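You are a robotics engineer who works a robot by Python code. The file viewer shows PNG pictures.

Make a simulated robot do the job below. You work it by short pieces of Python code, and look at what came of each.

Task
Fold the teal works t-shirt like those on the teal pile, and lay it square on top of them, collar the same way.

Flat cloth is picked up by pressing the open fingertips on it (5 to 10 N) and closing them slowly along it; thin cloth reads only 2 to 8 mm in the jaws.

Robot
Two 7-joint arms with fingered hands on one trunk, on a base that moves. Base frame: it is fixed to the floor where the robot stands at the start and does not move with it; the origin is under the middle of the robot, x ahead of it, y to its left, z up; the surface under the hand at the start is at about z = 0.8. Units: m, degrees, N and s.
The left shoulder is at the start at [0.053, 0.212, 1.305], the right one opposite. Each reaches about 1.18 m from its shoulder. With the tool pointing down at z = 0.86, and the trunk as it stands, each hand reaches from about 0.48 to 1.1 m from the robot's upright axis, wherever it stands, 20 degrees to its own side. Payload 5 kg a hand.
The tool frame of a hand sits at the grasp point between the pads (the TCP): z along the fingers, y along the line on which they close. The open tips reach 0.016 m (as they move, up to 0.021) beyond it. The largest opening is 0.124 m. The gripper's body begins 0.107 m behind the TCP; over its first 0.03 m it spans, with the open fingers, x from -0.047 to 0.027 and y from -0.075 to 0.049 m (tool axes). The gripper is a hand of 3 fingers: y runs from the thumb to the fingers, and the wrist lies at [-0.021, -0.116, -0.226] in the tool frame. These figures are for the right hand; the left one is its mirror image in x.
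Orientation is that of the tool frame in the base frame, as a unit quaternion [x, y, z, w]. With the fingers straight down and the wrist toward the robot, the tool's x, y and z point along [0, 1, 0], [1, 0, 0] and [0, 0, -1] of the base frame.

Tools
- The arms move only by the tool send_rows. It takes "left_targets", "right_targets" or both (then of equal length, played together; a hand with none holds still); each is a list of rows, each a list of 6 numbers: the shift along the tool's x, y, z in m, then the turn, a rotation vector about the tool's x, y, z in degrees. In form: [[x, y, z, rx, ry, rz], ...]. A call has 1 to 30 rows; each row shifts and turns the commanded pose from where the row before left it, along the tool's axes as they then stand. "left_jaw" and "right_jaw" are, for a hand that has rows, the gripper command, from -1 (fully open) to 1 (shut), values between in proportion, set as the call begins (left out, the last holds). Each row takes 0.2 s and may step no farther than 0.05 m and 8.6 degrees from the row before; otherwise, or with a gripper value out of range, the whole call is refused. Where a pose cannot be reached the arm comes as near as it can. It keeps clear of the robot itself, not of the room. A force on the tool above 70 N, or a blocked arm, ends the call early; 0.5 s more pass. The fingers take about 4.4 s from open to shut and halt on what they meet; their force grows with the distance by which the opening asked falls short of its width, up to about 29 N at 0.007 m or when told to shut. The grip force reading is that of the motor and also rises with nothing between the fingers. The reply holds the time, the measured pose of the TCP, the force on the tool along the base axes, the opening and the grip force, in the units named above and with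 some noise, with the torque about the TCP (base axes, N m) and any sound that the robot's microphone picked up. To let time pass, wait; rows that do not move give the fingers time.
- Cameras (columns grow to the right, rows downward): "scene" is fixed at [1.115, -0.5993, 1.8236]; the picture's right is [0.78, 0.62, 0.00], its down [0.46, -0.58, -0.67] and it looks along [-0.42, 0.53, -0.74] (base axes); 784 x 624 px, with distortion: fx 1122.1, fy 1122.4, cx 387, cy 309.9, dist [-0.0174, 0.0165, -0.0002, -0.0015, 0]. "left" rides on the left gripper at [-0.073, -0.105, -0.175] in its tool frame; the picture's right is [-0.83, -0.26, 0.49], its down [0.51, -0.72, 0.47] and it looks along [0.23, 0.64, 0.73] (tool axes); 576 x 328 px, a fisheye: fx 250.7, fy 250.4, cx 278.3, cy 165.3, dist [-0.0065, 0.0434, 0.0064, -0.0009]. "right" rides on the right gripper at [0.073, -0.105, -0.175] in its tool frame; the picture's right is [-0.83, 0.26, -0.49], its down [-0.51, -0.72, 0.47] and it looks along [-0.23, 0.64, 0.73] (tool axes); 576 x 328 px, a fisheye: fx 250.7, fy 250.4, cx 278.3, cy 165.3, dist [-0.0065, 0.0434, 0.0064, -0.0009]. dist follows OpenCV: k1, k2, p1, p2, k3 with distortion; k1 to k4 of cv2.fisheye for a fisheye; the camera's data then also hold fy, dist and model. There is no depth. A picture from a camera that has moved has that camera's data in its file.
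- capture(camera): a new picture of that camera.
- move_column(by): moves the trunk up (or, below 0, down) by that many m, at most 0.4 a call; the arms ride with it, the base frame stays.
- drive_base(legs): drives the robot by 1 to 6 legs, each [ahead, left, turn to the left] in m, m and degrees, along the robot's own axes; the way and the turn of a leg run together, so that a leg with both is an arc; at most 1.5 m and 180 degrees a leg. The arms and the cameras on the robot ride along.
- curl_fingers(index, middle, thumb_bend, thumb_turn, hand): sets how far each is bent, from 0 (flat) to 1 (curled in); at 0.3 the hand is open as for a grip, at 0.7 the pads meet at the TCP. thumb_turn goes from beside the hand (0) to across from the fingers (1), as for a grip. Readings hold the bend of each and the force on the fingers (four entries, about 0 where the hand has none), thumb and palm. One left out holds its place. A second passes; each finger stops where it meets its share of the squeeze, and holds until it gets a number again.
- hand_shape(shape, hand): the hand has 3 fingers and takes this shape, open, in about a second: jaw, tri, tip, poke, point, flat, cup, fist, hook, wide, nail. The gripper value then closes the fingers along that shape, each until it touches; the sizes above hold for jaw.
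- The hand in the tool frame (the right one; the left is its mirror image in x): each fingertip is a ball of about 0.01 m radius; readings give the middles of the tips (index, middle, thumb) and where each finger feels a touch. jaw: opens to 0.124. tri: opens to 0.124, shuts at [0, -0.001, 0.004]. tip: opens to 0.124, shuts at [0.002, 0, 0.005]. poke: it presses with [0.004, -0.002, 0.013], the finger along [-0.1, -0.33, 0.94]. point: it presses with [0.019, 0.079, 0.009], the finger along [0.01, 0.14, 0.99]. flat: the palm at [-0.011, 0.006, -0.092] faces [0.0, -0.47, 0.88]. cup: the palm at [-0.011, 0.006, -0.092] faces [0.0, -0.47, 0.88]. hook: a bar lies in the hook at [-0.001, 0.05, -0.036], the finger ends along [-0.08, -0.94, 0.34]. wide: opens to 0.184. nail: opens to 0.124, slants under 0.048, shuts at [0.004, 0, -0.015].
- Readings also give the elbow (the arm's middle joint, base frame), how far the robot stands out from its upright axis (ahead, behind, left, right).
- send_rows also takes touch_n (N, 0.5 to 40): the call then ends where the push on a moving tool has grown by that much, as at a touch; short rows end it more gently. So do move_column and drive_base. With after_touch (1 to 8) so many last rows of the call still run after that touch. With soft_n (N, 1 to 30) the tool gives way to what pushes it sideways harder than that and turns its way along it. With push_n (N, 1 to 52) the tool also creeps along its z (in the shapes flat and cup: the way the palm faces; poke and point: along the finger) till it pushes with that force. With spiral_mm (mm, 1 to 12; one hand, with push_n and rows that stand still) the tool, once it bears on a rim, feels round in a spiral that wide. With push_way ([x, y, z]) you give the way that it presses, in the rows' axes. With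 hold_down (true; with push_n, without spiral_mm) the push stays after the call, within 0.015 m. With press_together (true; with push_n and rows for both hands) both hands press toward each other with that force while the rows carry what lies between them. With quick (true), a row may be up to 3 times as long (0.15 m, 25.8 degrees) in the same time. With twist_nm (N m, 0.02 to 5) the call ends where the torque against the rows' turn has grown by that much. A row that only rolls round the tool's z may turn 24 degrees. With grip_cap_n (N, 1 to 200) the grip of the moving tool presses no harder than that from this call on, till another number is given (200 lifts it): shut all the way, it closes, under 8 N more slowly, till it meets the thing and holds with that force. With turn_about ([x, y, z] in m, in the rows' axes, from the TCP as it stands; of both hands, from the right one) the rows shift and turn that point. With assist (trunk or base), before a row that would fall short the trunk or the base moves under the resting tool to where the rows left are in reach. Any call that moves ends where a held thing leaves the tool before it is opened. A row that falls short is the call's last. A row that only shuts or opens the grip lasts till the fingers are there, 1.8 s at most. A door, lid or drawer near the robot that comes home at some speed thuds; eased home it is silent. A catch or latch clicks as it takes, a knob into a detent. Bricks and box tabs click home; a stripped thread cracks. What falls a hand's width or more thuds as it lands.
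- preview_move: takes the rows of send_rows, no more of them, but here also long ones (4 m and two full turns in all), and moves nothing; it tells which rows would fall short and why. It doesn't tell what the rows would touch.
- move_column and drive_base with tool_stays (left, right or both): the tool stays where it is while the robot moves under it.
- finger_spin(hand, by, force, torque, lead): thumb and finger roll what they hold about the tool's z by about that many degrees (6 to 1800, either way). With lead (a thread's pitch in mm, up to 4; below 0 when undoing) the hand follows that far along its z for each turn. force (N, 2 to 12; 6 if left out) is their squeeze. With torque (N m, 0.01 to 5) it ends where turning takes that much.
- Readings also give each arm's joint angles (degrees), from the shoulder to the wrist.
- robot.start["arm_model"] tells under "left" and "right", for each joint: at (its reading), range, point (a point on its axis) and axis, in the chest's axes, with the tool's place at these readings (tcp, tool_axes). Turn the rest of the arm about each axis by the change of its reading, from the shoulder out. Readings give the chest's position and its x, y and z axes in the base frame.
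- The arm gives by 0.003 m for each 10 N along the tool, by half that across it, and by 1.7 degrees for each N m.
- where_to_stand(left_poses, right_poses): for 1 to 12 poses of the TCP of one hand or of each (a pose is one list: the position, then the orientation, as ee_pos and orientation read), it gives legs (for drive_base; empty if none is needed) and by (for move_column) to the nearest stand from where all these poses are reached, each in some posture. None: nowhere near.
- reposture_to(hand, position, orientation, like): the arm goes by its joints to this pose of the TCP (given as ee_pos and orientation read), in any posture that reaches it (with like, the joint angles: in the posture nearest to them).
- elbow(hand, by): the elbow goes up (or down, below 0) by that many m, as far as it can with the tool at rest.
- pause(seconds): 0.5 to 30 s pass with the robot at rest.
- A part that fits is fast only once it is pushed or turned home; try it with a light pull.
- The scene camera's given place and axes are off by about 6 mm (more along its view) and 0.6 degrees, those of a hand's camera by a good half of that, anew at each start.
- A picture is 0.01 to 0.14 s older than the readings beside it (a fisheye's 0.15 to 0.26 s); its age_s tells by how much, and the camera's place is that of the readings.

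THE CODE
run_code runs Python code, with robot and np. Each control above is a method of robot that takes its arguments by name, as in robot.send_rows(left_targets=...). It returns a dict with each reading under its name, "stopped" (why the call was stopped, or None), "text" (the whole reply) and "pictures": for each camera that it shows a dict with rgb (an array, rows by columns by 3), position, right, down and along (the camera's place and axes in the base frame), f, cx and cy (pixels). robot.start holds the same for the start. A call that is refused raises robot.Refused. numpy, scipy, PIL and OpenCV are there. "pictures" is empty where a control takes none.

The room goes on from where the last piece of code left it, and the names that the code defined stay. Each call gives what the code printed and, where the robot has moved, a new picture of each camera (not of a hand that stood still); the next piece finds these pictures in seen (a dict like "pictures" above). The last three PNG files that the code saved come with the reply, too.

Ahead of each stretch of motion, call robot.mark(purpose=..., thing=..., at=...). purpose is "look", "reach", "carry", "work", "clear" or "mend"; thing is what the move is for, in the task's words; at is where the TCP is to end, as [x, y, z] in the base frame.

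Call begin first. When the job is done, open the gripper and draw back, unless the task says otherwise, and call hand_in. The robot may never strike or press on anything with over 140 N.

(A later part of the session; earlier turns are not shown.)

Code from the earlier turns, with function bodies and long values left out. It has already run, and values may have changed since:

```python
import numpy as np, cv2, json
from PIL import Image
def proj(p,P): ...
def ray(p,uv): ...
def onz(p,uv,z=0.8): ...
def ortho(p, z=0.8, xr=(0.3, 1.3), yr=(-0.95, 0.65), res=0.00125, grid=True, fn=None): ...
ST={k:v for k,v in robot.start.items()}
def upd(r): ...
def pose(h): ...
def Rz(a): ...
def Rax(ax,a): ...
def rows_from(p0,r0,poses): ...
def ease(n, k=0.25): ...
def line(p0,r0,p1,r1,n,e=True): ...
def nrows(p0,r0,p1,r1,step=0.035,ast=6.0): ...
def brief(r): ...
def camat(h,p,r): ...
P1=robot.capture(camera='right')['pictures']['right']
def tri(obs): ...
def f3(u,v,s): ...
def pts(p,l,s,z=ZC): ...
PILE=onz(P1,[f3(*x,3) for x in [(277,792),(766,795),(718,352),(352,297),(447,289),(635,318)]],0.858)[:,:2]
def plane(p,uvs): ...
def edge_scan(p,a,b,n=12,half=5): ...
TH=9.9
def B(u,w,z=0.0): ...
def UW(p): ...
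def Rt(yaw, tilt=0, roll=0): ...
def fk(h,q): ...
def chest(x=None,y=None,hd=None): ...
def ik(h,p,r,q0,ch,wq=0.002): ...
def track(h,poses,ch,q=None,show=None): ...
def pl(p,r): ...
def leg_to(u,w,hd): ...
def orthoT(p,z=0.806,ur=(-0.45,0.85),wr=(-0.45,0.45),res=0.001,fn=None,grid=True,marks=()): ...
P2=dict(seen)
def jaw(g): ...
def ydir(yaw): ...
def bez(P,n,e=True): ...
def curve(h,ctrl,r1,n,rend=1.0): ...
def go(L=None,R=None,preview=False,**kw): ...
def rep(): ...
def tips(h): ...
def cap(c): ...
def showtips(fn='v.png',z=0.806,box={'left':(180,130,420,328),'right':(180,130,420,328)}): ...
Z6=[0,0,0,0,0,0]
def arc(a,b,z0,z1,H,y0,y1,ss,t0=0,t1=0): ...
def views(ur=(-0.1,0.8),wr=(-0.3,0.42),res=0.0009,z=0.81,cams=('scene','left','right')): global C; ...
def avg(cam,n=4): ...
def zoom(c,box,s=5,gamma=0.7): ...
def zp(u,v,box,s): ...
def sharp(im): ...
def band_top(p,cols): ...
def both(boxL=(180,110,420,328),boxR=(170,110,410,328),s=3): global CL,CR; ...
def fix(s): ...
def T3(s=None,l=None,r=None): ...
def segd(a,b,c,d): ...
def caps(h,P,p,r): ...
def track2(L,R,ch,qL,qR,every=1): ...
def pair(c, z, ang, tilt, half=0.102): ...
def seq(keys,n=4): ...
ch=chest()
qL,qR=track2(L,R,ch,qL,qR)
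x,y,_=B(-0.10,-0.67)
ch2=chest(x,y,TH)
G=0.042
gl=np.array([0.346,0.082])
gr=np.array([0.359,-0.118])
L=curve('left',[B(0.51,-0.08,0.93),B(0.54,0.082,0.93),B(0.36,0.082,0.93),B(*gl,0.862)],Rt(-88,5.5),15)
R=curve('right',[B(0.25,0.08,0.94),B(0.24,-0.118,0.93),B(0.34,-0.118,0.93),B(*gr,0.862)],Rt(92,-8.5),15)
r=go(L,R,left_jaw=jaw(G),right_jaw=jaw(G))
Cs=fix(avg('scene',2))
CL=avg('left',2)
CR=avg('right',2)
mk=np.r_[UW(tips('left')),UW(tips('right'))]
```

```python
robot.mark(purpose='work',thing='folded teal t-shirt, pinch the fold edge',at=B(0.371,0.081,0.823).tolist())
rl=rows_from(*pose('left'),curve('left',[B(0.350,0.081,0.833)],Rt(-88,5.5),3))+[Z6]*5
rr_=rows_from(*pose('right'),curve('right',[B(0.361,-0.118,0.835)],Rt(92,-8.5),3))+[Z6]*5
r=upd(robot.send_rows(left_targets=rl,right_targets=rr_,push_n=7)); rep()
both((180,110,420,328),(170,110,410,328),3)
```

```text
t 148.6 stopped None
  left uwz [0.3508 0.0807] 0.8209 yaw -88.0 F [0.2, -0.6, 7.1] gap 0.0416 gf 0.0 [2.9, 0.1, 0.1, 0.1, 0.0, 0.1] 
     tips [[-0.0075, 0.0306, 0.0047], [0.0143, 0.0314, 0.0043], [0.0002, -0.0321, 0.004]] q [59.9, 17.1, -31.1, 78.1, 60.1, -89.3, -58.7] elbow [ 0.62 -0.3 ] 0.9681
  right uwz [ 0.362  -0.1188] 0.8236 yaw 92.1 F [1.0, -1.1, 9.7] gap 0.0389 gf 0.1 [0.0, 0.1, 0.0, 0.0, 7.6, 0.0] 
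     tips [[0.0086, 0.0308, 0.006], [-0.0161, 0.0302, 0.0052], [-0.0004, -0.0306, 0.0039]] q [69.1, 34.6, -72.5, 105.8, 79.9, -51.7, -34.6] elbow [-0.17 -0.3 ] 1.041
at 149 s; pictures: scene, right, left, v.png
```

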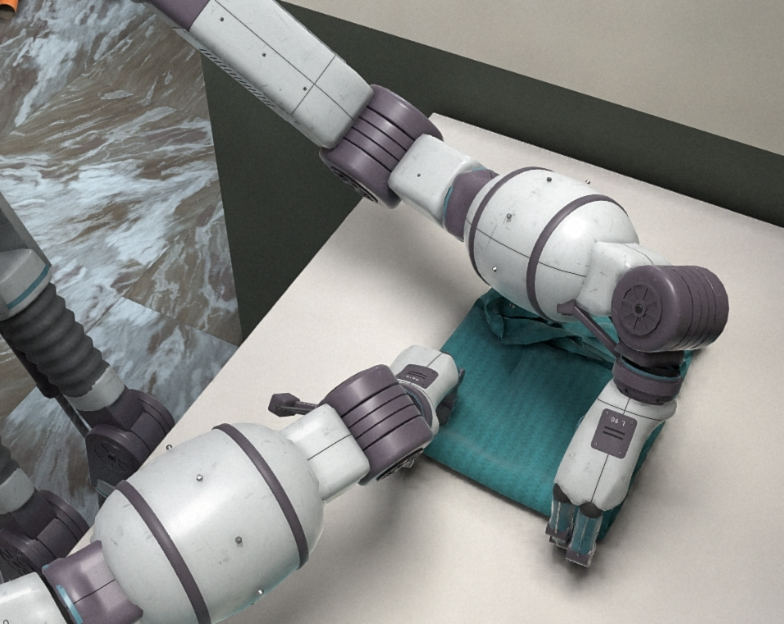

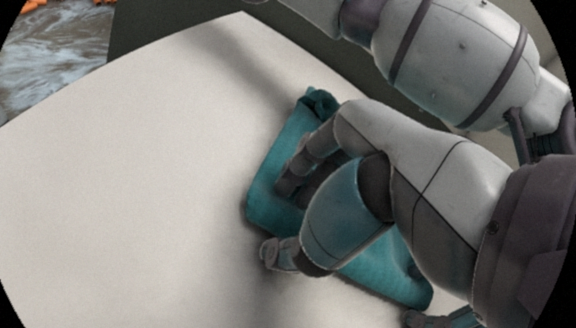

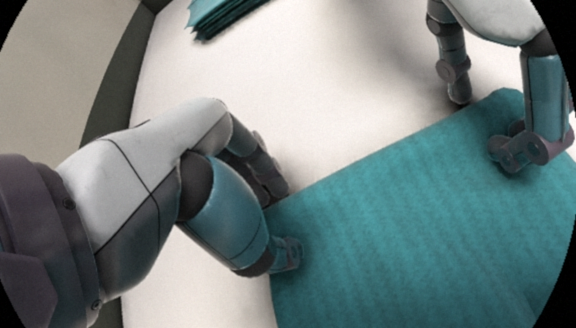

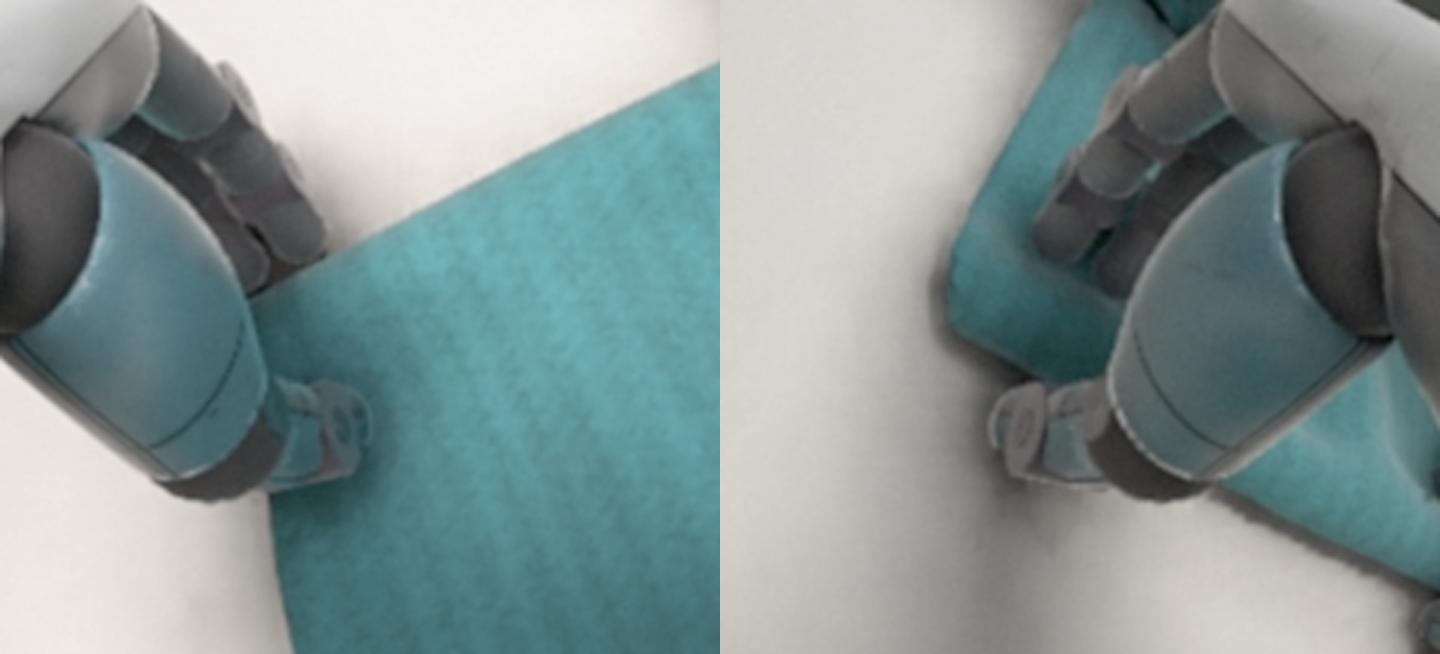

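```python
ds=(0.004,0.004,0.003,0.003,0.002,0.002)
r=upd(robot.send_rows(left_targets=[[0,-d,d*0.1,0,0,0] for d in ds]+[Z6]*6,right_targets=[[0,d,d*0.15,0,0,0] for d in ds]+[Z6]*6,left_jaw=1,right_jaw=1,push_n=7)); rep()
both((180,60,576,328),(170,60,480,328),2.5 if False else 2)
Image.fromarray(zoom(avg('scene',2),(380,380,700,600),4)).save('v2.png')
```

```text
t 151.7 stopped None
  left uwz [0.3698 0.0802] 0.8215 yaw -88.2 F [-0.1, 0.0, 7.7] gap 0.0 gf 29.5 [0.0, 0.1, 0.1, 0.1, 0.1, 0.0] 
     tips [[-0.0077, 0.0067, 0.0059], [0.0151, 0.0039, 0.0046], [0.0009, -0.019, 0.0041]] q [59.6, 18.5, -30.4, 78.5, 60.9, -89.8, -59.7] elbow [ 0.63 -0.3 ] 0.9691
  right uwz [ 0.3811 -0.1189] 0.8245 yaw 92.0 F [1.4, 0.4, 6.7] gap 0.0013 gf 29.1 [0.1, 0.0, 0.0, 0.0, 0.0, 0.0] 
     tips [[0.0085, 0.0065, 0.0063], [-0.0156, 0.0092, 0.005], [0.0001, -0.0166, 0.0033]] q [69.2, 32.8, -72.7, 105.2, 78.6, -51.6, -33.3] elbow [-0.16 -0.29] 1.0359
at 152 s; pictures: scene, right, left, v.png, v2.png
```

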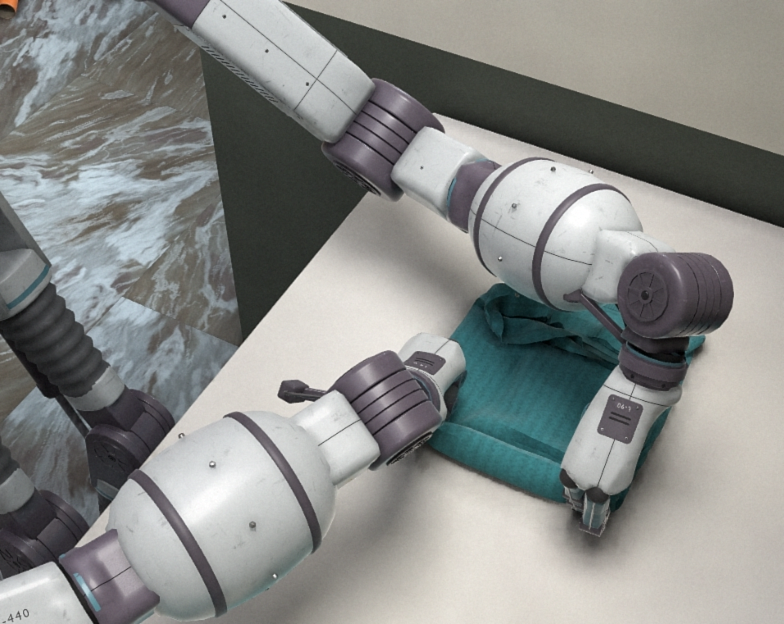

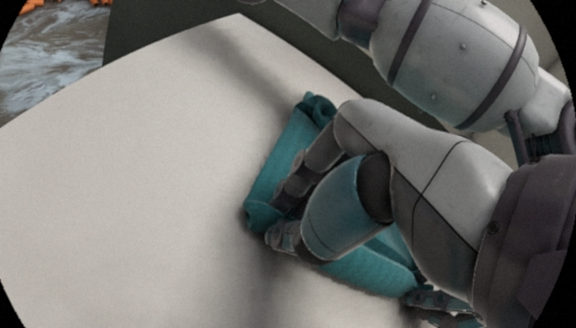

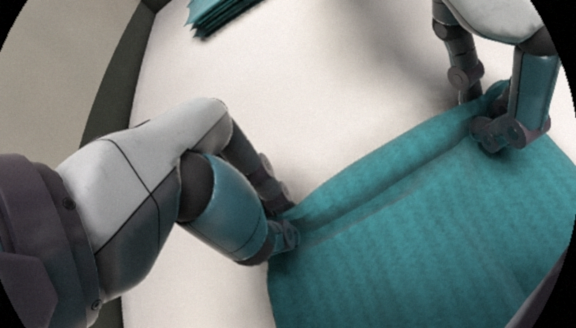

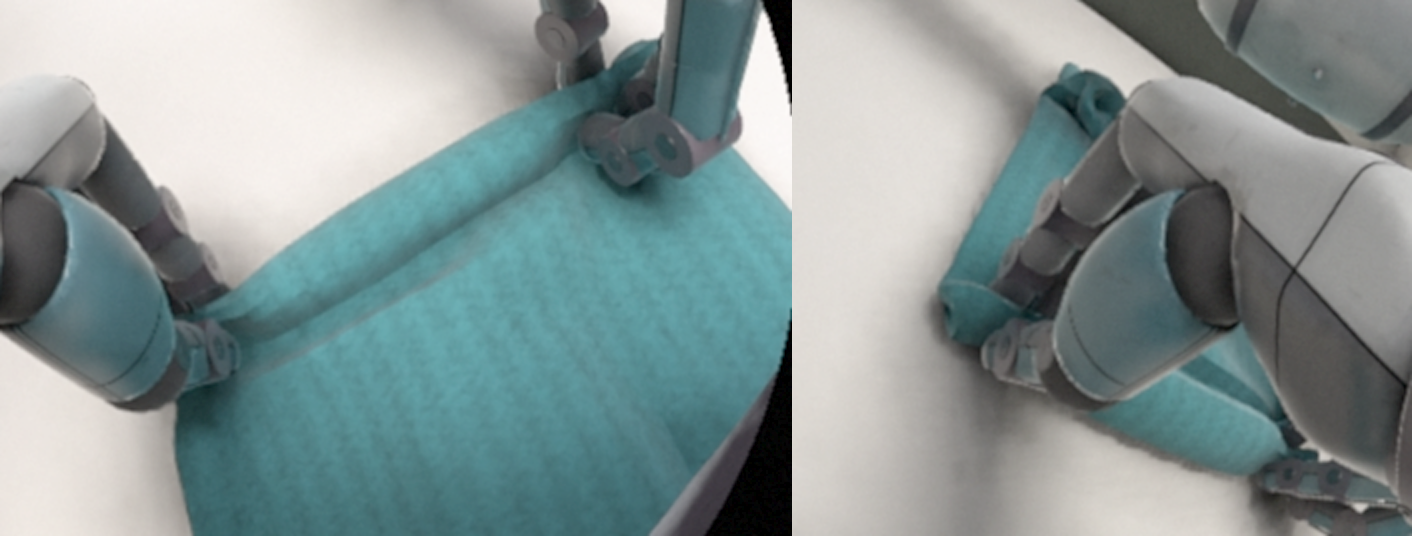

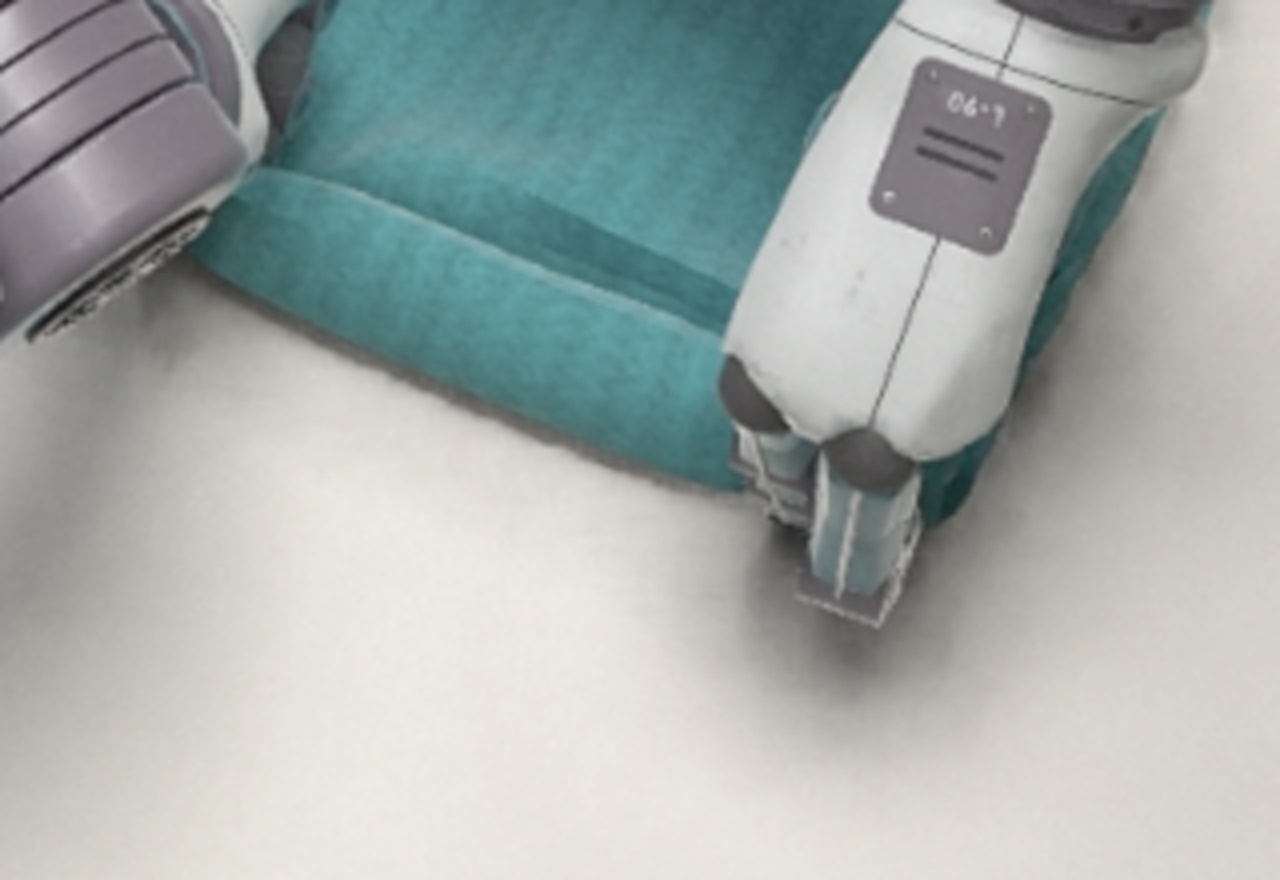

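```python
HALF=0.1005
def pair(v):
    u,w,z,ang,tl,tr=v; d=ydir(ang); c=np.array([u,w])
    return (B(*(c+HALF*d),z),Rt(-85+ang*(85-3.5)/86.5 ,-tl)),(B(*(c-HALF*d),z),Rt(95+ang*(85-3.5)/86.5,tr))
def seq(keys,n,e=True):
    from scipy.interpolate import PchipInterpolator
    K=np.array(keys,float); wt=np.array([1,1,1,0.004,0.002,0.002]); t=np.r_[0,np.cumsum(np.linalg.norm(np.diff(K,axis=0)*wt,axis=1))]; t/=t[-1]
    V=PchipInterpolator(t,K)(ease(n) if e else np.arange(1,n+1)/n); P=[pair(v) for v in V]
    return [p[0] for p in P],[p[1] for p in P]
V0=[0.3755,-0.0193,0.823,-3.2,-5.5,-8.5]
V1=[0.375,-0.019,0.925,-3.2,0,-3]
L,R=seq([V0,V1],7)
go(L,R,preview=True)
robot.mark(purpose='carry',thing='folded teal t-shirt, to the teal pile',at=B(-0.10,-0.17,0.885).tolist())
r=go(L,R)
both((180,60,576,328),(170,60,480,328),2)
```

```text
left_targets 7 max step 0.017 0.9
right_targets 7 max step 0.017 0.9
every row is in reach
left fingertips at the last pose, as now bent (base frame): [[0.878, 0.033, 0.916], [0.901, 0.039, 0.917], [0.881, 0.06, 0.918]]
right fingertips at the last pose, as now bent (base frame): [[0.676, 0.023, 0.917], [0.698, 0.029, 0.917], [0.689, 0.001, 0.917]]
t 153.9 stopped None
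  left uwz [0.3699 0.0815] 0.9222 yaw -88.0 F [-0.9, -0.6, -0.6] gap 0.0 gf 29.1 [0.0, 0.1, 0.0, 0.0, 0.0, 0.1] 
     tips [[-0.0077, 0.0067, 0.0059], [0.0151, 0.0039, 0.0046], [-0.0016, -0.0179, 0.0041]] q [62.9, 19.3, -25.8, 83.3, 67.6, -95.6, -54.7] elbow [ 0.64 -0.29] 0.9901
  right uwz [ 0.3801 -0.1199] 0.9214 yaw 91.9 F [0.6, 0.4, -0.5] gap 0.0 gf 29.1 [0.1, 0.1, 0.0, 0.0, 0.0, 0.0] 
     tips [[0.0091, 0.0058, 0.0062], [-0.0156, 0.0092, 0.005], [0.0001, -0.0166, 0.0033]] q [77.6, 32.1, -71.5, 111.4, 78.1, -61.7, -21.7] elbow [-0.15 -0.26] 1.0851
at 155 s; pictures: scene, right, left, v.png
```

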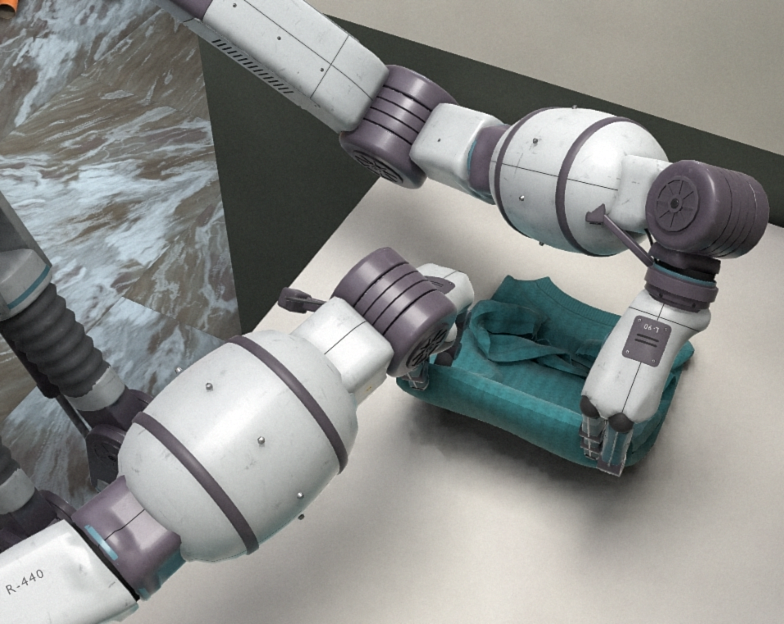

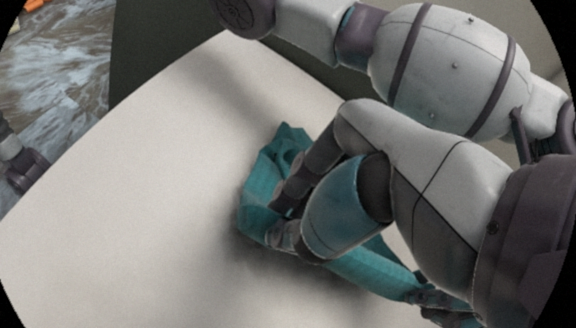

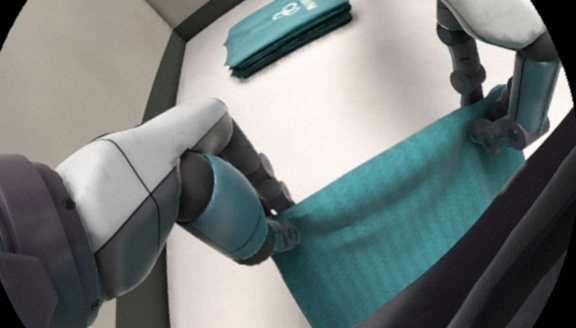

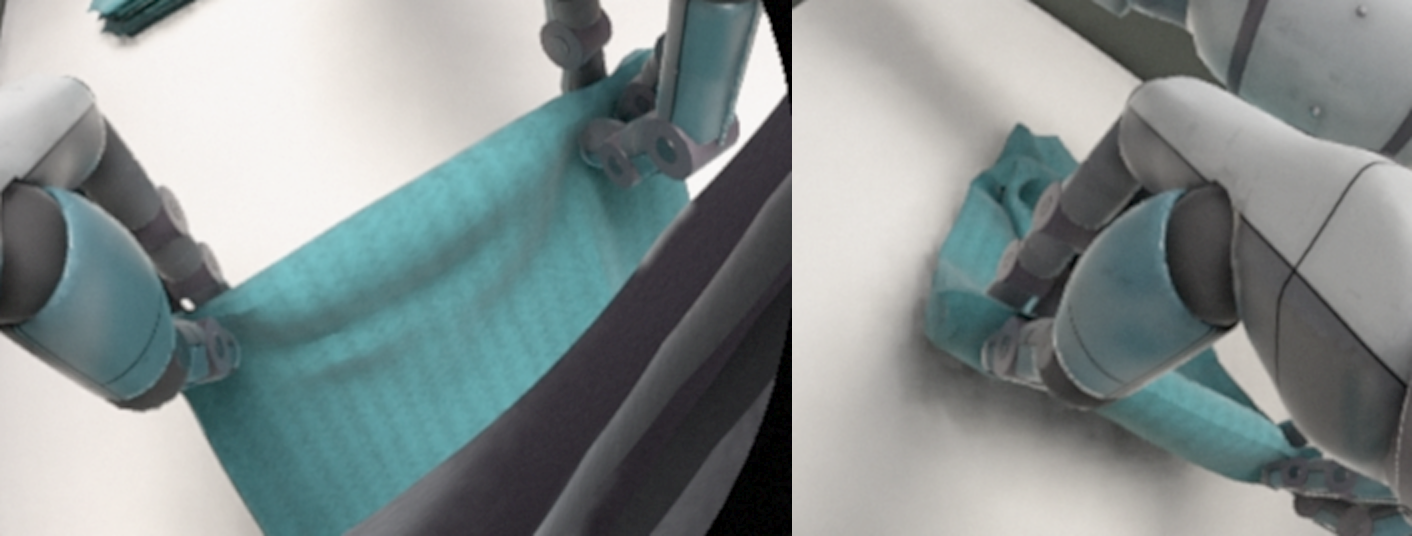

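```python
V2=[0.365,-0.015,1.07,-1,15,8]; V3=[0.34,0.0,1.205,15,30,25]; V4=[0.27,0.05,1.245,55,35,45]; V5=[0.20,0.10,1.245,86.5,35,55]
L,R=seq([V1,V2,V3],16)
qL,qR=track2(L,R,chest(),np.array(ST['left_joint angles']),np.array(ST['right_joint angles']),5)
pv=go(L,R,preview=True)
if 'every row is in reach' in pv['text']:
    r=go(L,R); print(r['stands out'])
```

```text
0 L e0.000 [ 63.  19. -25.  84.  68. -96. -54.] [ 0.64 -0.28] 0.99 | R e0.000 [ 78.  32. -71. 112.  78. -63. -21.] [-0.15 -0.25] 1.09 | clr 0.050 ('ball', 'hand')
5 L e0.000 [ 66.  19. -19.  87.  76. -98. -50.] [ 0.64 -0.27] 1.01 | R e0.000 [ 89.  30. -70. 113.  84. -74. -15.] [-0.14 -0.21] 1.15 | clr 0.055 ('ball', 'hand')
10 L e0.000 [ 68.  17. -12.  90.  80. -95. -42.] [ 0.63 -0.25] 1.02 | R e0.000 [100.  26. -68. 110.  93. -88. -16.] [-0.11 -0.18] 1.24 | clr 0.077 ('ball', 'hand')
15 L e0.000 [ 68.  17.  -7.  96.  78. -89. -33.] [ 0.63 -0.25] 1.02 | R e0.000 [ 108.   24.  -68.  106.   99. -100.  -26.] [-0.09 -0.17] 1.3 | clr 0.099 ('cam', 'hand')
left_targets 16 max step 0.023 3.6
right_targets 16 max step 0.023 3.9
every row is in reach
left fingertips at the last pose, as now bent (base frame): [[0.898, 0.03, 1.202], [0.917, 0.042, 1.203], [0.893, 0.052, 1.192]]
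right fingertips at the last pose, as now bent (base frame): [[0.71, -0.046, 1.197], [0.729, -0.031, 1.197], [0.728, -0.059, 1.209]]
t 158.4 stopped None
  left uwz [0.3666 0.0974] 1.2042 yaw -70.8 F [-1.1, -0.8, -0.3] gap 0.0 gf 29.3 [0.0, 0.1, 0.0, 0.0, 0.0, 0.0] 
     tips [[-0.0077, 0.0067, 0.0059], [0.0158, 0.0064, 0.0046], [0.0001, -0.0166, 0.0038]] q [67.8, 16.9, -6.8, 95.7, 77.8, -88.9, -32.9] elbow [ 0.63 -0.26] 1.022
  right uwz [ 0.3147 -0.0961] 1.2046 yaw 109.5 F [0.6, 0.6, -0.4] gap 0.0 gf 29.2 [0.1, 0.1, 0.0, 0.0, 0.0, 0.0] 
     tips [[0.0087, 0.0052, 0.0057], [-0.0151, 0.0081, 0.0053], [0.0001, -0.0166, 0.0033]] q [107.9, 23.4, -68.1, 105.2, 99.0, -100.3, -25.8] elbow [-0.09 -0.17] 1.2999
[0.81, 0.26, 0.43, 0.45]
at 159 s; pictures: scene, right, left
```

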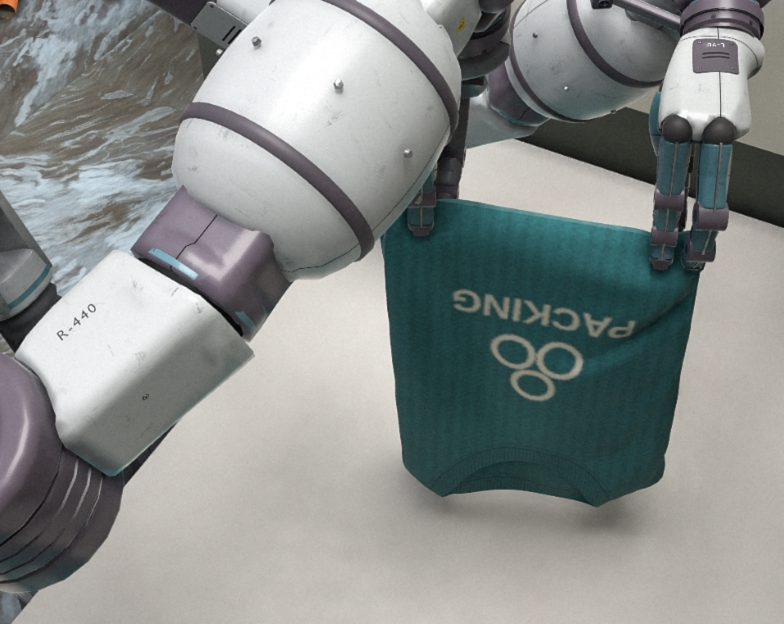

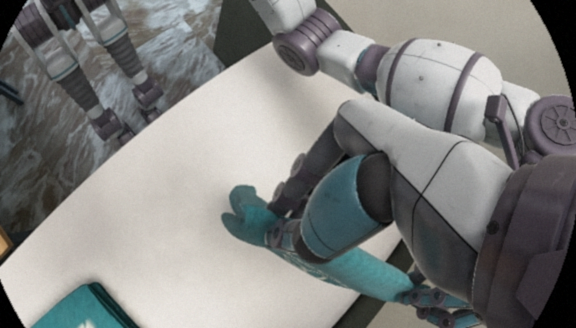

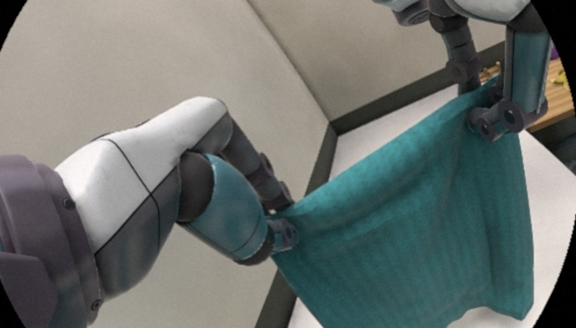

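```python
def hang_view(c,off=0.0,res=0.0008):
    pl_,pr=pose('left')[0],pose('right')[0]; m=(pl_+pr)/2; d=pl_-pr; d[2]=0; d/=np.linalg.norm(d); n=np.array([d[1],-d[0],0])
    a=np.arange(-0.2,0.2,res); h=np.arange(0.06,-0.42,-res); A,H=np.meshgrid(a,h)
    P=m+n*off+A[...,None]*d+H[...,None]*np.array([0,0,1.0]); uv=proj(c,P).astype(np.float32)
    im=cv2.remap(np.ascontiguousarray(c['rgb']),uv[...,0],uv[...,1],cv2.INTER_CUBIC); im=(255*(im/255.)**0.7).astype(np.uint8); ov=im.copy()
    for x in np.arange(-0.15,0.16,0.05): k=int(round((x+0.2)/res)); cv2.line(ov,(k,0),(k,im.shape[0]),(255,255,0),1); cv2.putText(ov,f'{x:.2f}',(k+2,12),0,0.4,(255,0,0),1)
    for z in np.arange(0,-0.41,-0.05): k=int(round((0.06-z)/res)); cv2.line(ov,(0,k),(im.shape[1],k),(255,255,0),1); cv2.putText(ov,f'{z:.2f}',(2,k-2),0,0.4,(255,0,0),1)
    return cv2.addWeighted(im,0.6,ov,0.4,0)
Cs=fix(avg('scene',2)); CL=avg('left',2); CR=avg('right',2)
Image.fromarray(np.hstack([hang_view(Cs,0.012),hang_view(CL,-0.012)])).save('v.png')
Image.fromarray(np.hstack([orthoT(c,z=0.858,ur=(-0.42,0.0),wr=(-0.27,0.2),res=0.0007) for c in (P1,P2['right'])])).save('o.png')
print('neck near/far (P1,P2)',[ (UW(x[0]).round(3),x[0][2].round(3),x[1]) for x in [tri([(P1,f3(447,289,3)),(P2['right'],(122,131.5))]),tri([(P1,f3(635,318,3)),(P2['right'],(191,150))])]])
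```

```text
neck near/far (P1,P2) [(array([-0.147,  0.153]), np.float64(0.849), [array([-0.1, -0.2]), array([0.1, 0.3])]), (array([-0.289,  0.14 ]), np.float64(0.859), [array([-0.4, -0.5]), array([0.4, 0.6])])]
at 160 s; pictures: v.png, o.png
```

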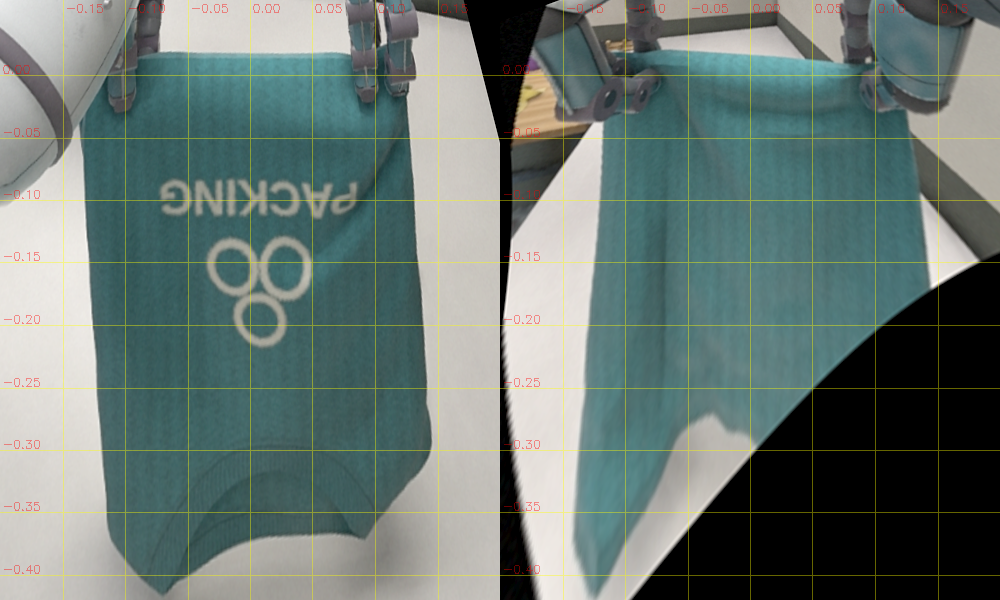

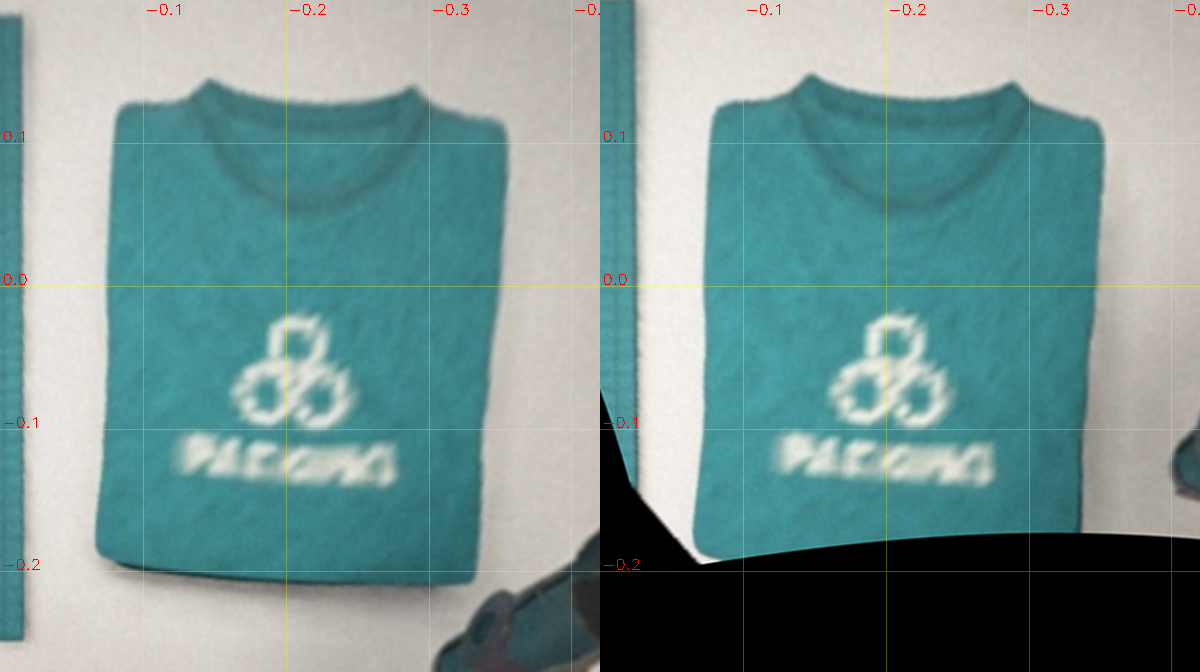

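```python
Image.fromarray(zoom(CL,(330,150,576,328),5)).save('v.png')
Image.fromarray(zoom(Cs,(370,300,720,530),4,0.5)).save('v2.png')
Image.fromarray(zoom(CR,(190,150,450,328),5,0.6)).save('v3.png')
```

```text
at 160 s; pictures: v.png, v2.png, v3.png
```

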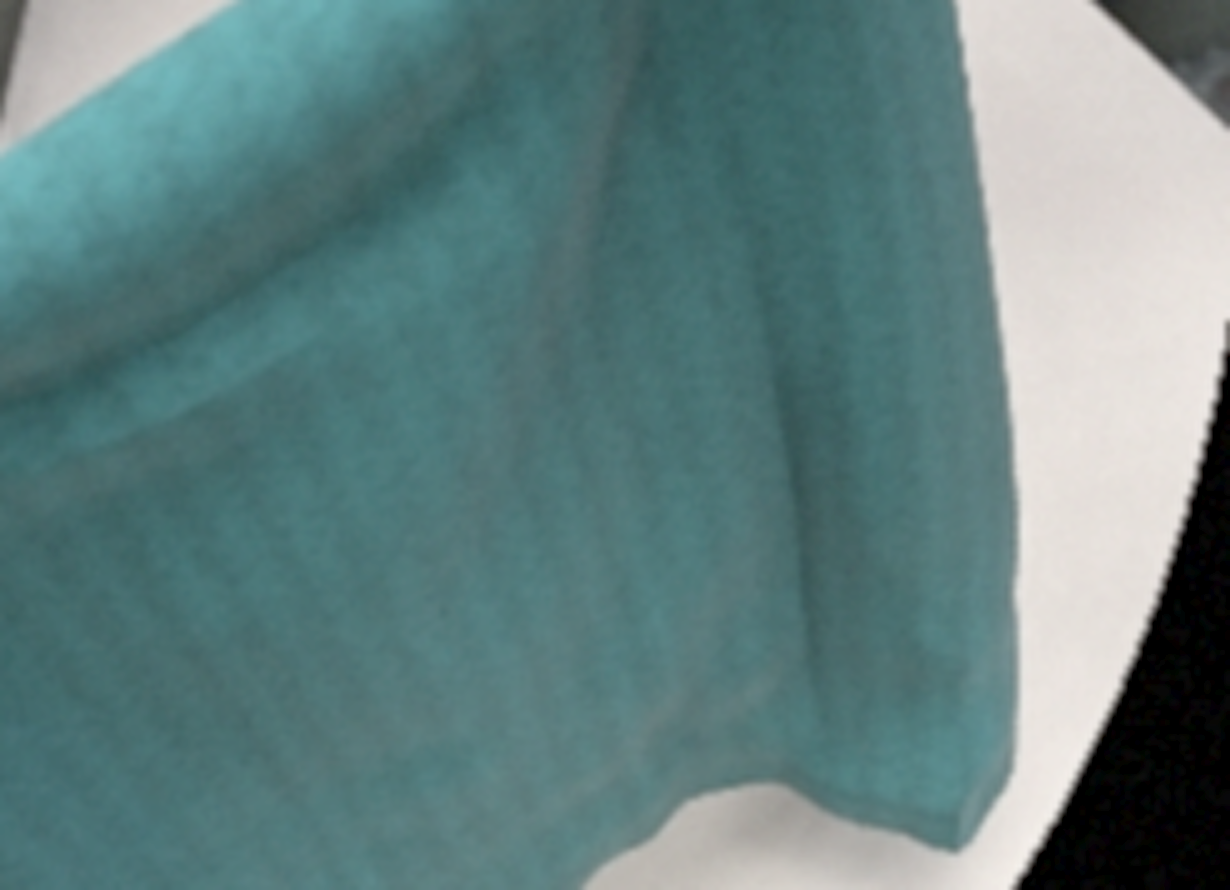

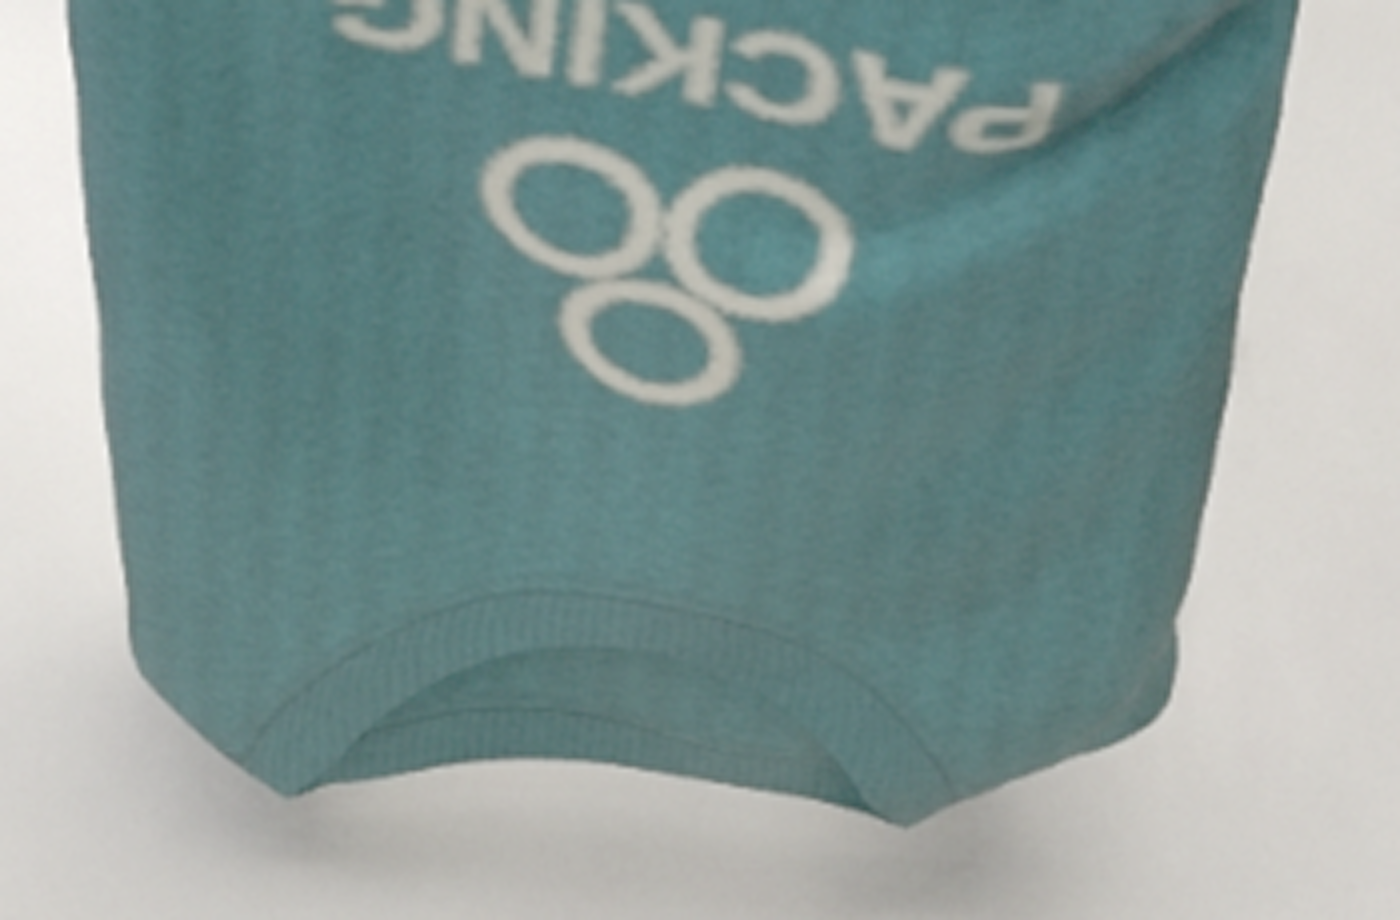

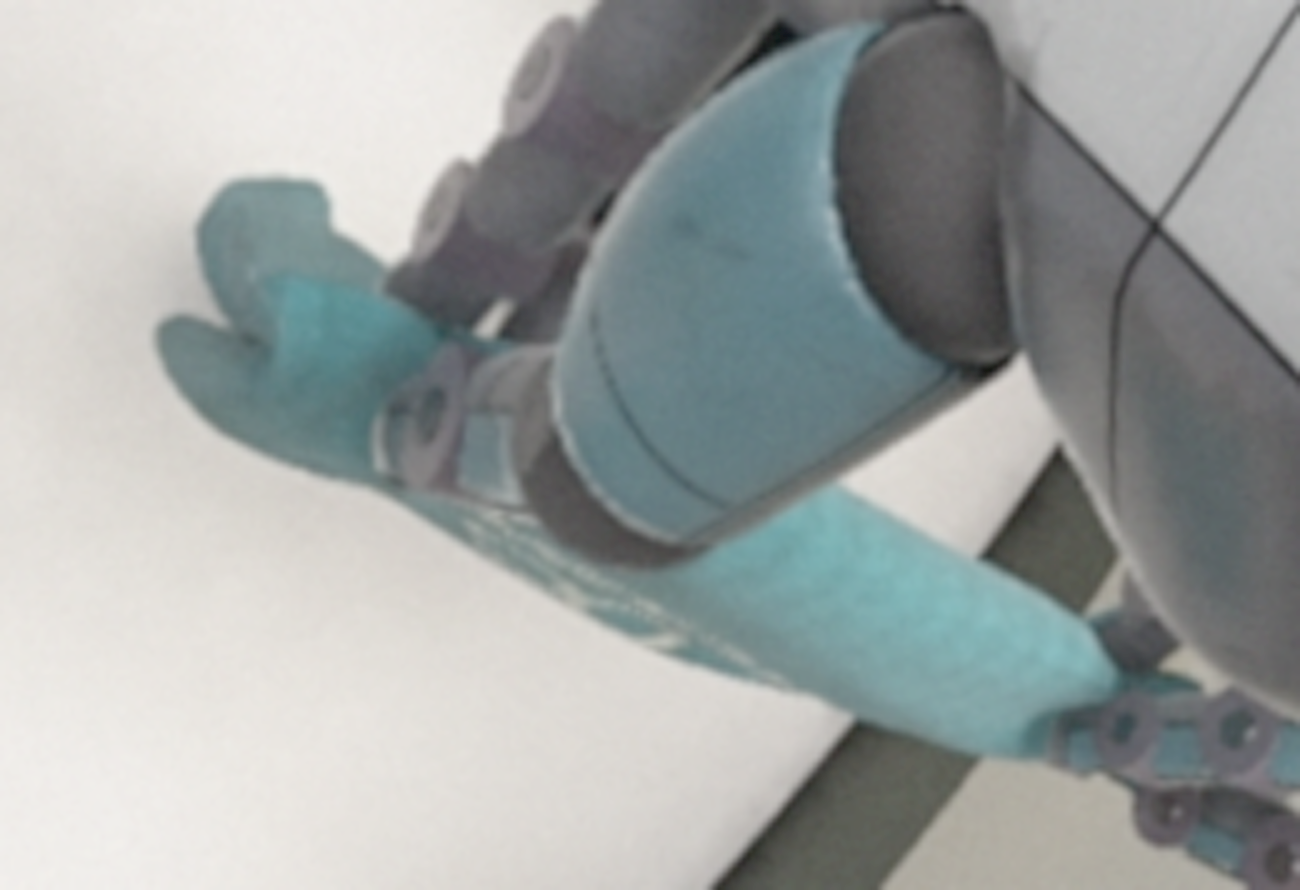

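```python
ca=camat('left',B(0.261,-0.1069,1.0115),Rt(-91.1)); cb=camat('left',B(0.0291,-0.1116,0.8444),Rt(-100.2))
X,e=tri([(ca,(358,48)),(cb,(368,27))]); print('bench corner',UW(X).round(2),X[2].round(2),e)
print('bench foot',UW(onz(ca,[(519,82),(455,40)],0.0)).round(2),UW(onz(cb,[(521,72)],0.0)).round(2))
PN=np.array([-0.1995,-0.2015]); PA=-3.3; PD=ydir(PA)   # middle of the pile's near edge, its axis
def vs(s,z,tl,tr): c=PN+s*PD; return [c[0],c[1],z,90+PA,tl,tr]
DU,DW=-0.39,-0.03
a=vs(0.40,1.245,35,55); V5=[a[0]-DU,a[1]-DW]+a[2:]; V4=[0.27,0.09,1.245,55,35,45]; print(V5)
L,R=seq([V3,V4,V5],22)
qL,qR=track2(L,R,chest(),np.array(ST['left_joint angles']),np.array(ST['right_joint angles']),4)
go(L,R,preview=True)
x,y,_=B(0.281+DU,-0.67+DW)
L2,R2=seq([a,vs(0.395,1.165,35,55),vs(0.33,1.14,35,55),vs(0.18,1.01,38,55),vs(0.03,0.888,40,55)],24)
track2(L2,R2,chest(x,y,TH),qL,qR,4);
```

```text
bench corner [-0.18 -0.39] 0.79 [array([0.3, 0.4]), array([-0.6, -0.7])]
bench foot [[-0.24 -1.37]
 [-0.8  -1.38]] [[-0.23 -1.33]]
[np.float64(0.16747438921617308), np.float64(0.22783672664561136), 1.245, 86.7, 35, 55]
0 L e0.000 [ 68.  17.  -7.  96.  77. -89. -32.] [ 0.63 -0.26] 1.02 | R e0.000 [ 108.   24.  -68.  105.   99. -101.  -27.] [-0.09 -0.17] 1.3 | clr 0.099 ('cam', 'hand')
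4 L e0.000 [ 66.  17.  -6. 102.  66. -83. -22.] [ 0.63 -0.26] 1.01 | R e0.000 [ 111.   24.  -70.  103.   98. -107.  -43.] [-0.1  -0.17] 1.32 | clr 0.096 ('cam', 'hand')
8 L e0.000 [ 65.  14.  -8. 108.  47. -78.  -9.] [ 0.61 -0.26] 1.0 | R e0.000 [ 113.   28.  -72.  101.   92. -111.  -67.] [-0.12 -0.18] 1.34 | clr 0.092 ('cam', 'hand')
12 L e0.000 [ 66.   9. -13. 109.  27. -77.   3.] [ 0.56 -0.26] 1.0 | R e0.000 [ 114.   32.  -74.   98.   84. -108.  -91.] [-0.16 -0.2 ] 1.34 | clr 0.087 ('cam', 'hand')
16 L e0.000 [ 68.   3. -18. 105.   7. -78.  13.] [ 0.51 -0.24] 1.01 | R e0.000 [ 114.   36.  -75.   91.   78. -101. -115.] [-0.18 -0.21] 1.34 | clr 0.083 ('cam', 'hand')
20 L e0.000 [ 71.  -1. -22.  98.  -6. -77.  20.] [ 0.47 -0.23] 1.03 | R e0.000 [ 114.   36.  -75.   83.   77.  -96. -132.] [-0.18 -0.21] 1.34 | clr 0.081 ('cam', 'hand')
21 L e0.000 [ 71.  -2. -22.  98.  -7. -77.  20.] [ 0.47 -0.23] 1.03 | R e0.000 [ 114.   36.  -75.   82.   77.  -95. -133.] [-0.18 -0.21] 1.34 | clr 0.081 ('cam', 'hand')
left_targets 22 max step 0.015 4.5
right_targets 22 max step 0.025 5.0
every row is in reach
left fingertips at the last pose, as now bent (base frame): [[1.061, -0.041, 1.244], [1.058, -0.017, 1.245], [1.04, -0.035, 1.232]]
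right fingertips at the last pose, as now bent (base frame): [[1.077, -0.243, 1.238], [1.072, -0.219, 1.236], [1.087, -0.233, 1.257]]
0 L e0.000 [ 70.  -2. -22.  98.  -7. -77.  20.] [ 0.08 -0.26] 1.02 | R e0.000 [ 113.   37.  -75.   82.   76.  -95. -133.] [-0.58 -0.24] 1.33 | clr 0.081 ('cam', 'hand')
4 L e0.000 [ 64.  -0. -23.  99.  -9. -71.  22.] [ 0.09 -0.3 ] 0.98 | R e0.000 [ 108.   38.  -77.   86.   74.  -90. -131.] [-0.59 -0.25] 1.3 | clr 0.081 ('cam', 'hand')
8 L e0.000 [ 53.   2. -26. 114. -12. -75.  23.] [ 0.1  -0.37] 0.92 | R e0.000 [ 104.   46.  -77.  104.   72.  -90. -120.] [-0.64 -0.29] 1.28 | clr 0.081 ('cam', 'hand')
12 L e0.000 [ 39.   5. -29. 123. -19. -70.  27.] [ 0.13 -0.47] 0.86 | R e0.000 [  98.   51.  -80.  117.   67.  -87. -112.] [-0.67 -0.33] 1.24 | clr 0.084 ('cam', 'hand')
16 L e0.000 [ 25.   9. -32. 129. -28. -62.  32.] [ 0.16 -0.58] 0.83 | R e0.000 [  92.   55.  -84.  128.   58.  -85. -103.] [-0.69 -0.36] 1.21 | clr 0.086 ('cam', 'hand')
20 L e0.000 [ 11.  12. -34. 132. -39. -53.  39.] [ 0.18 -0.69] 0.83 | R e0.000 [ 85.  57. -89. 135.  48. -84. -96.] [-0.7  -0.38] 1.18 | clr 0.088 ('cam', 'hand')
23 L e0.000 [  7.  12. -35. 132. -43. -50.  42.] [ 0.19 -0.73] 0.84 | R e0.000 [ 82.  57. -91. 137.  44. -83. -94.] [-0.7  -0.39] 1.17 | clr 0.088 ('cam', 'hand')
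at 160 s; pictures: scene
```

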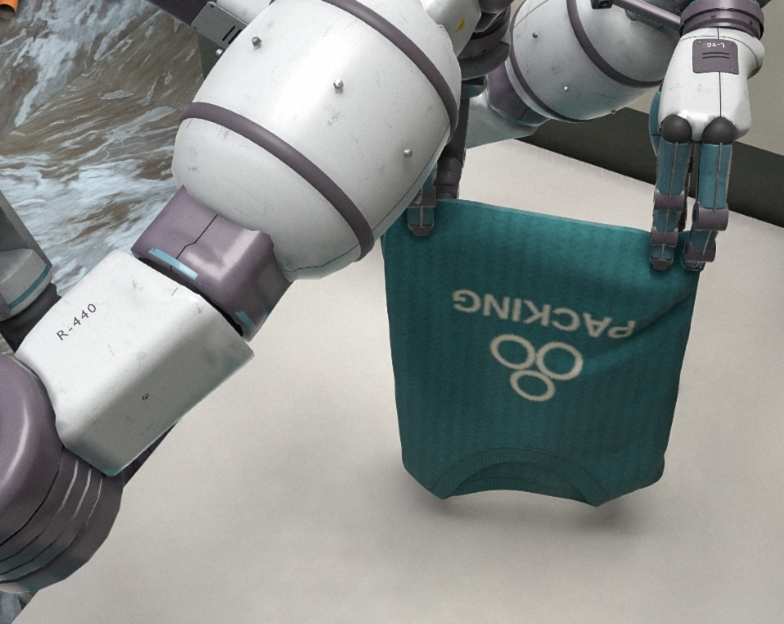

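```python
import inspect
print(ST['text'][-1500:])
print(ST['stands out'], ST['robot x, y, heading'], ST['trunk travel left (down, up)'])
CL=avg('left',3); CR=avg('right',3); CS=avg('scene',2)
Image.fromarray(zoom(CL,(0,0,576,328),2)).save('a.png')
Image.fromarray(zoom(CR,(0,0,576,328),2)).save('b.png')
Image.fromarray(CS['rgb']).save('c.png')
for nm,c in (('L',CL),('R',CR),('P1',P1),('P2',P2)):
    print(nm, type(c), c.keys() if isinstance(c,dict) else '')
```

```text
time_s: 158.4
left_ee_pos: [0.9009, 0.0404, 1.2042]
left_orientation: [0.934, 0.242, 0.065, 0.255]
left_force: [-1.1, -0.8, -0.3]
left_moment: [0.08, -0.01, 0.05]
left_finger_gap: 0.0
left_finger_force: 29.3
left_shape: jaw
left_bend: [0.68, 0.71, 0.66, 1.0]
left_finger forces: [0.0, 0.1, 0.0, 0.0, 0.0, 0.0]
left_fingertips: [[-0.0077, 0.0067, 0.0059], [0.0158, 0.0064, 0.0046], [0.0001, -0.0166, 0.0038]]
left_joint angles: [67.8, 16.9, -6.8, 95.7, 77.8, -88.9, -32.9]
left_elbow: [0.508, 0.238, 1.022]
right_ee_pos: [0.7192, -0.044, 1.2046]
right_orientation: [-0.247, 0.944, -0.211, 0.054]
right_force: [0.6, 0.6, -0.4]
right_moment: [0.0, 0.01, -0.01]
right_finger_gap: 0.0
right_finger_force: 29.2
right_shape: jaw
right_bend: [0.7, 0.7, 0.67, 1.0]
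right_finger forces: [0.1, 0.1, 0.0, 0.0, 0.0, 0.0]
right_fingertips: [[0.0087, 0.0052, 0.0057], [-0.0151, 0.0081, 0.0053], [0.0001, -0.0166, 0.0033]]
right_joint angles: [107.9, 23.4, -68.1, 105.2, 99.0, -100.3, -25.8]
right_elbow: [0.7202, -0.4539, 1.2999]
left joints allow a turn about the tool's z of: [150.0, -90.0]
right joints allow a turn about the tool's z of: [210.0, -140.0]
trunk travel left (down, up): [-0.494, 0.07]
robot x, y, heading: [0.1598, -0.176, 9.8]
stands out: [0.81, 0.26, 0.43, 0.45]
chest position: [0.1922, -0.169, 1.3131]
chest axes: [[0.9232, 0.1608, -0.3489], [-0.1717, 0.9852, -0.0001], [0.3437, 0.06, 0.9372]]
[0.81, 0.26, 0.43, 0.45] [0.1598, -0.176, 9.8] [-0.494, 0.07]
L <class 'dict'> dict_keys(['position', 'right', 'down', 'along', 'f', 'cx', 'cy', 'fy', 'dist', 'model', 'age_s', 'rgb'])
R <class 'dict'> dict_keys(['position', 'right', 'down', 'along', 'f', 'cx', 'cy', 'fy', 'dist', 'model', 'age_s', 'rgb'])
P1 <class 'dict'> dict_keys(['position', 'right', 'down', 'along', 'f', 'cx', 'cy', 'fy', 'dist', 'model', 'age_s', 'rgb'])
P2 <class 'dict'> dict_keys(['scene', 'right', 'left'])
at 160 s; pictures: a.png, b.png, c.png
```

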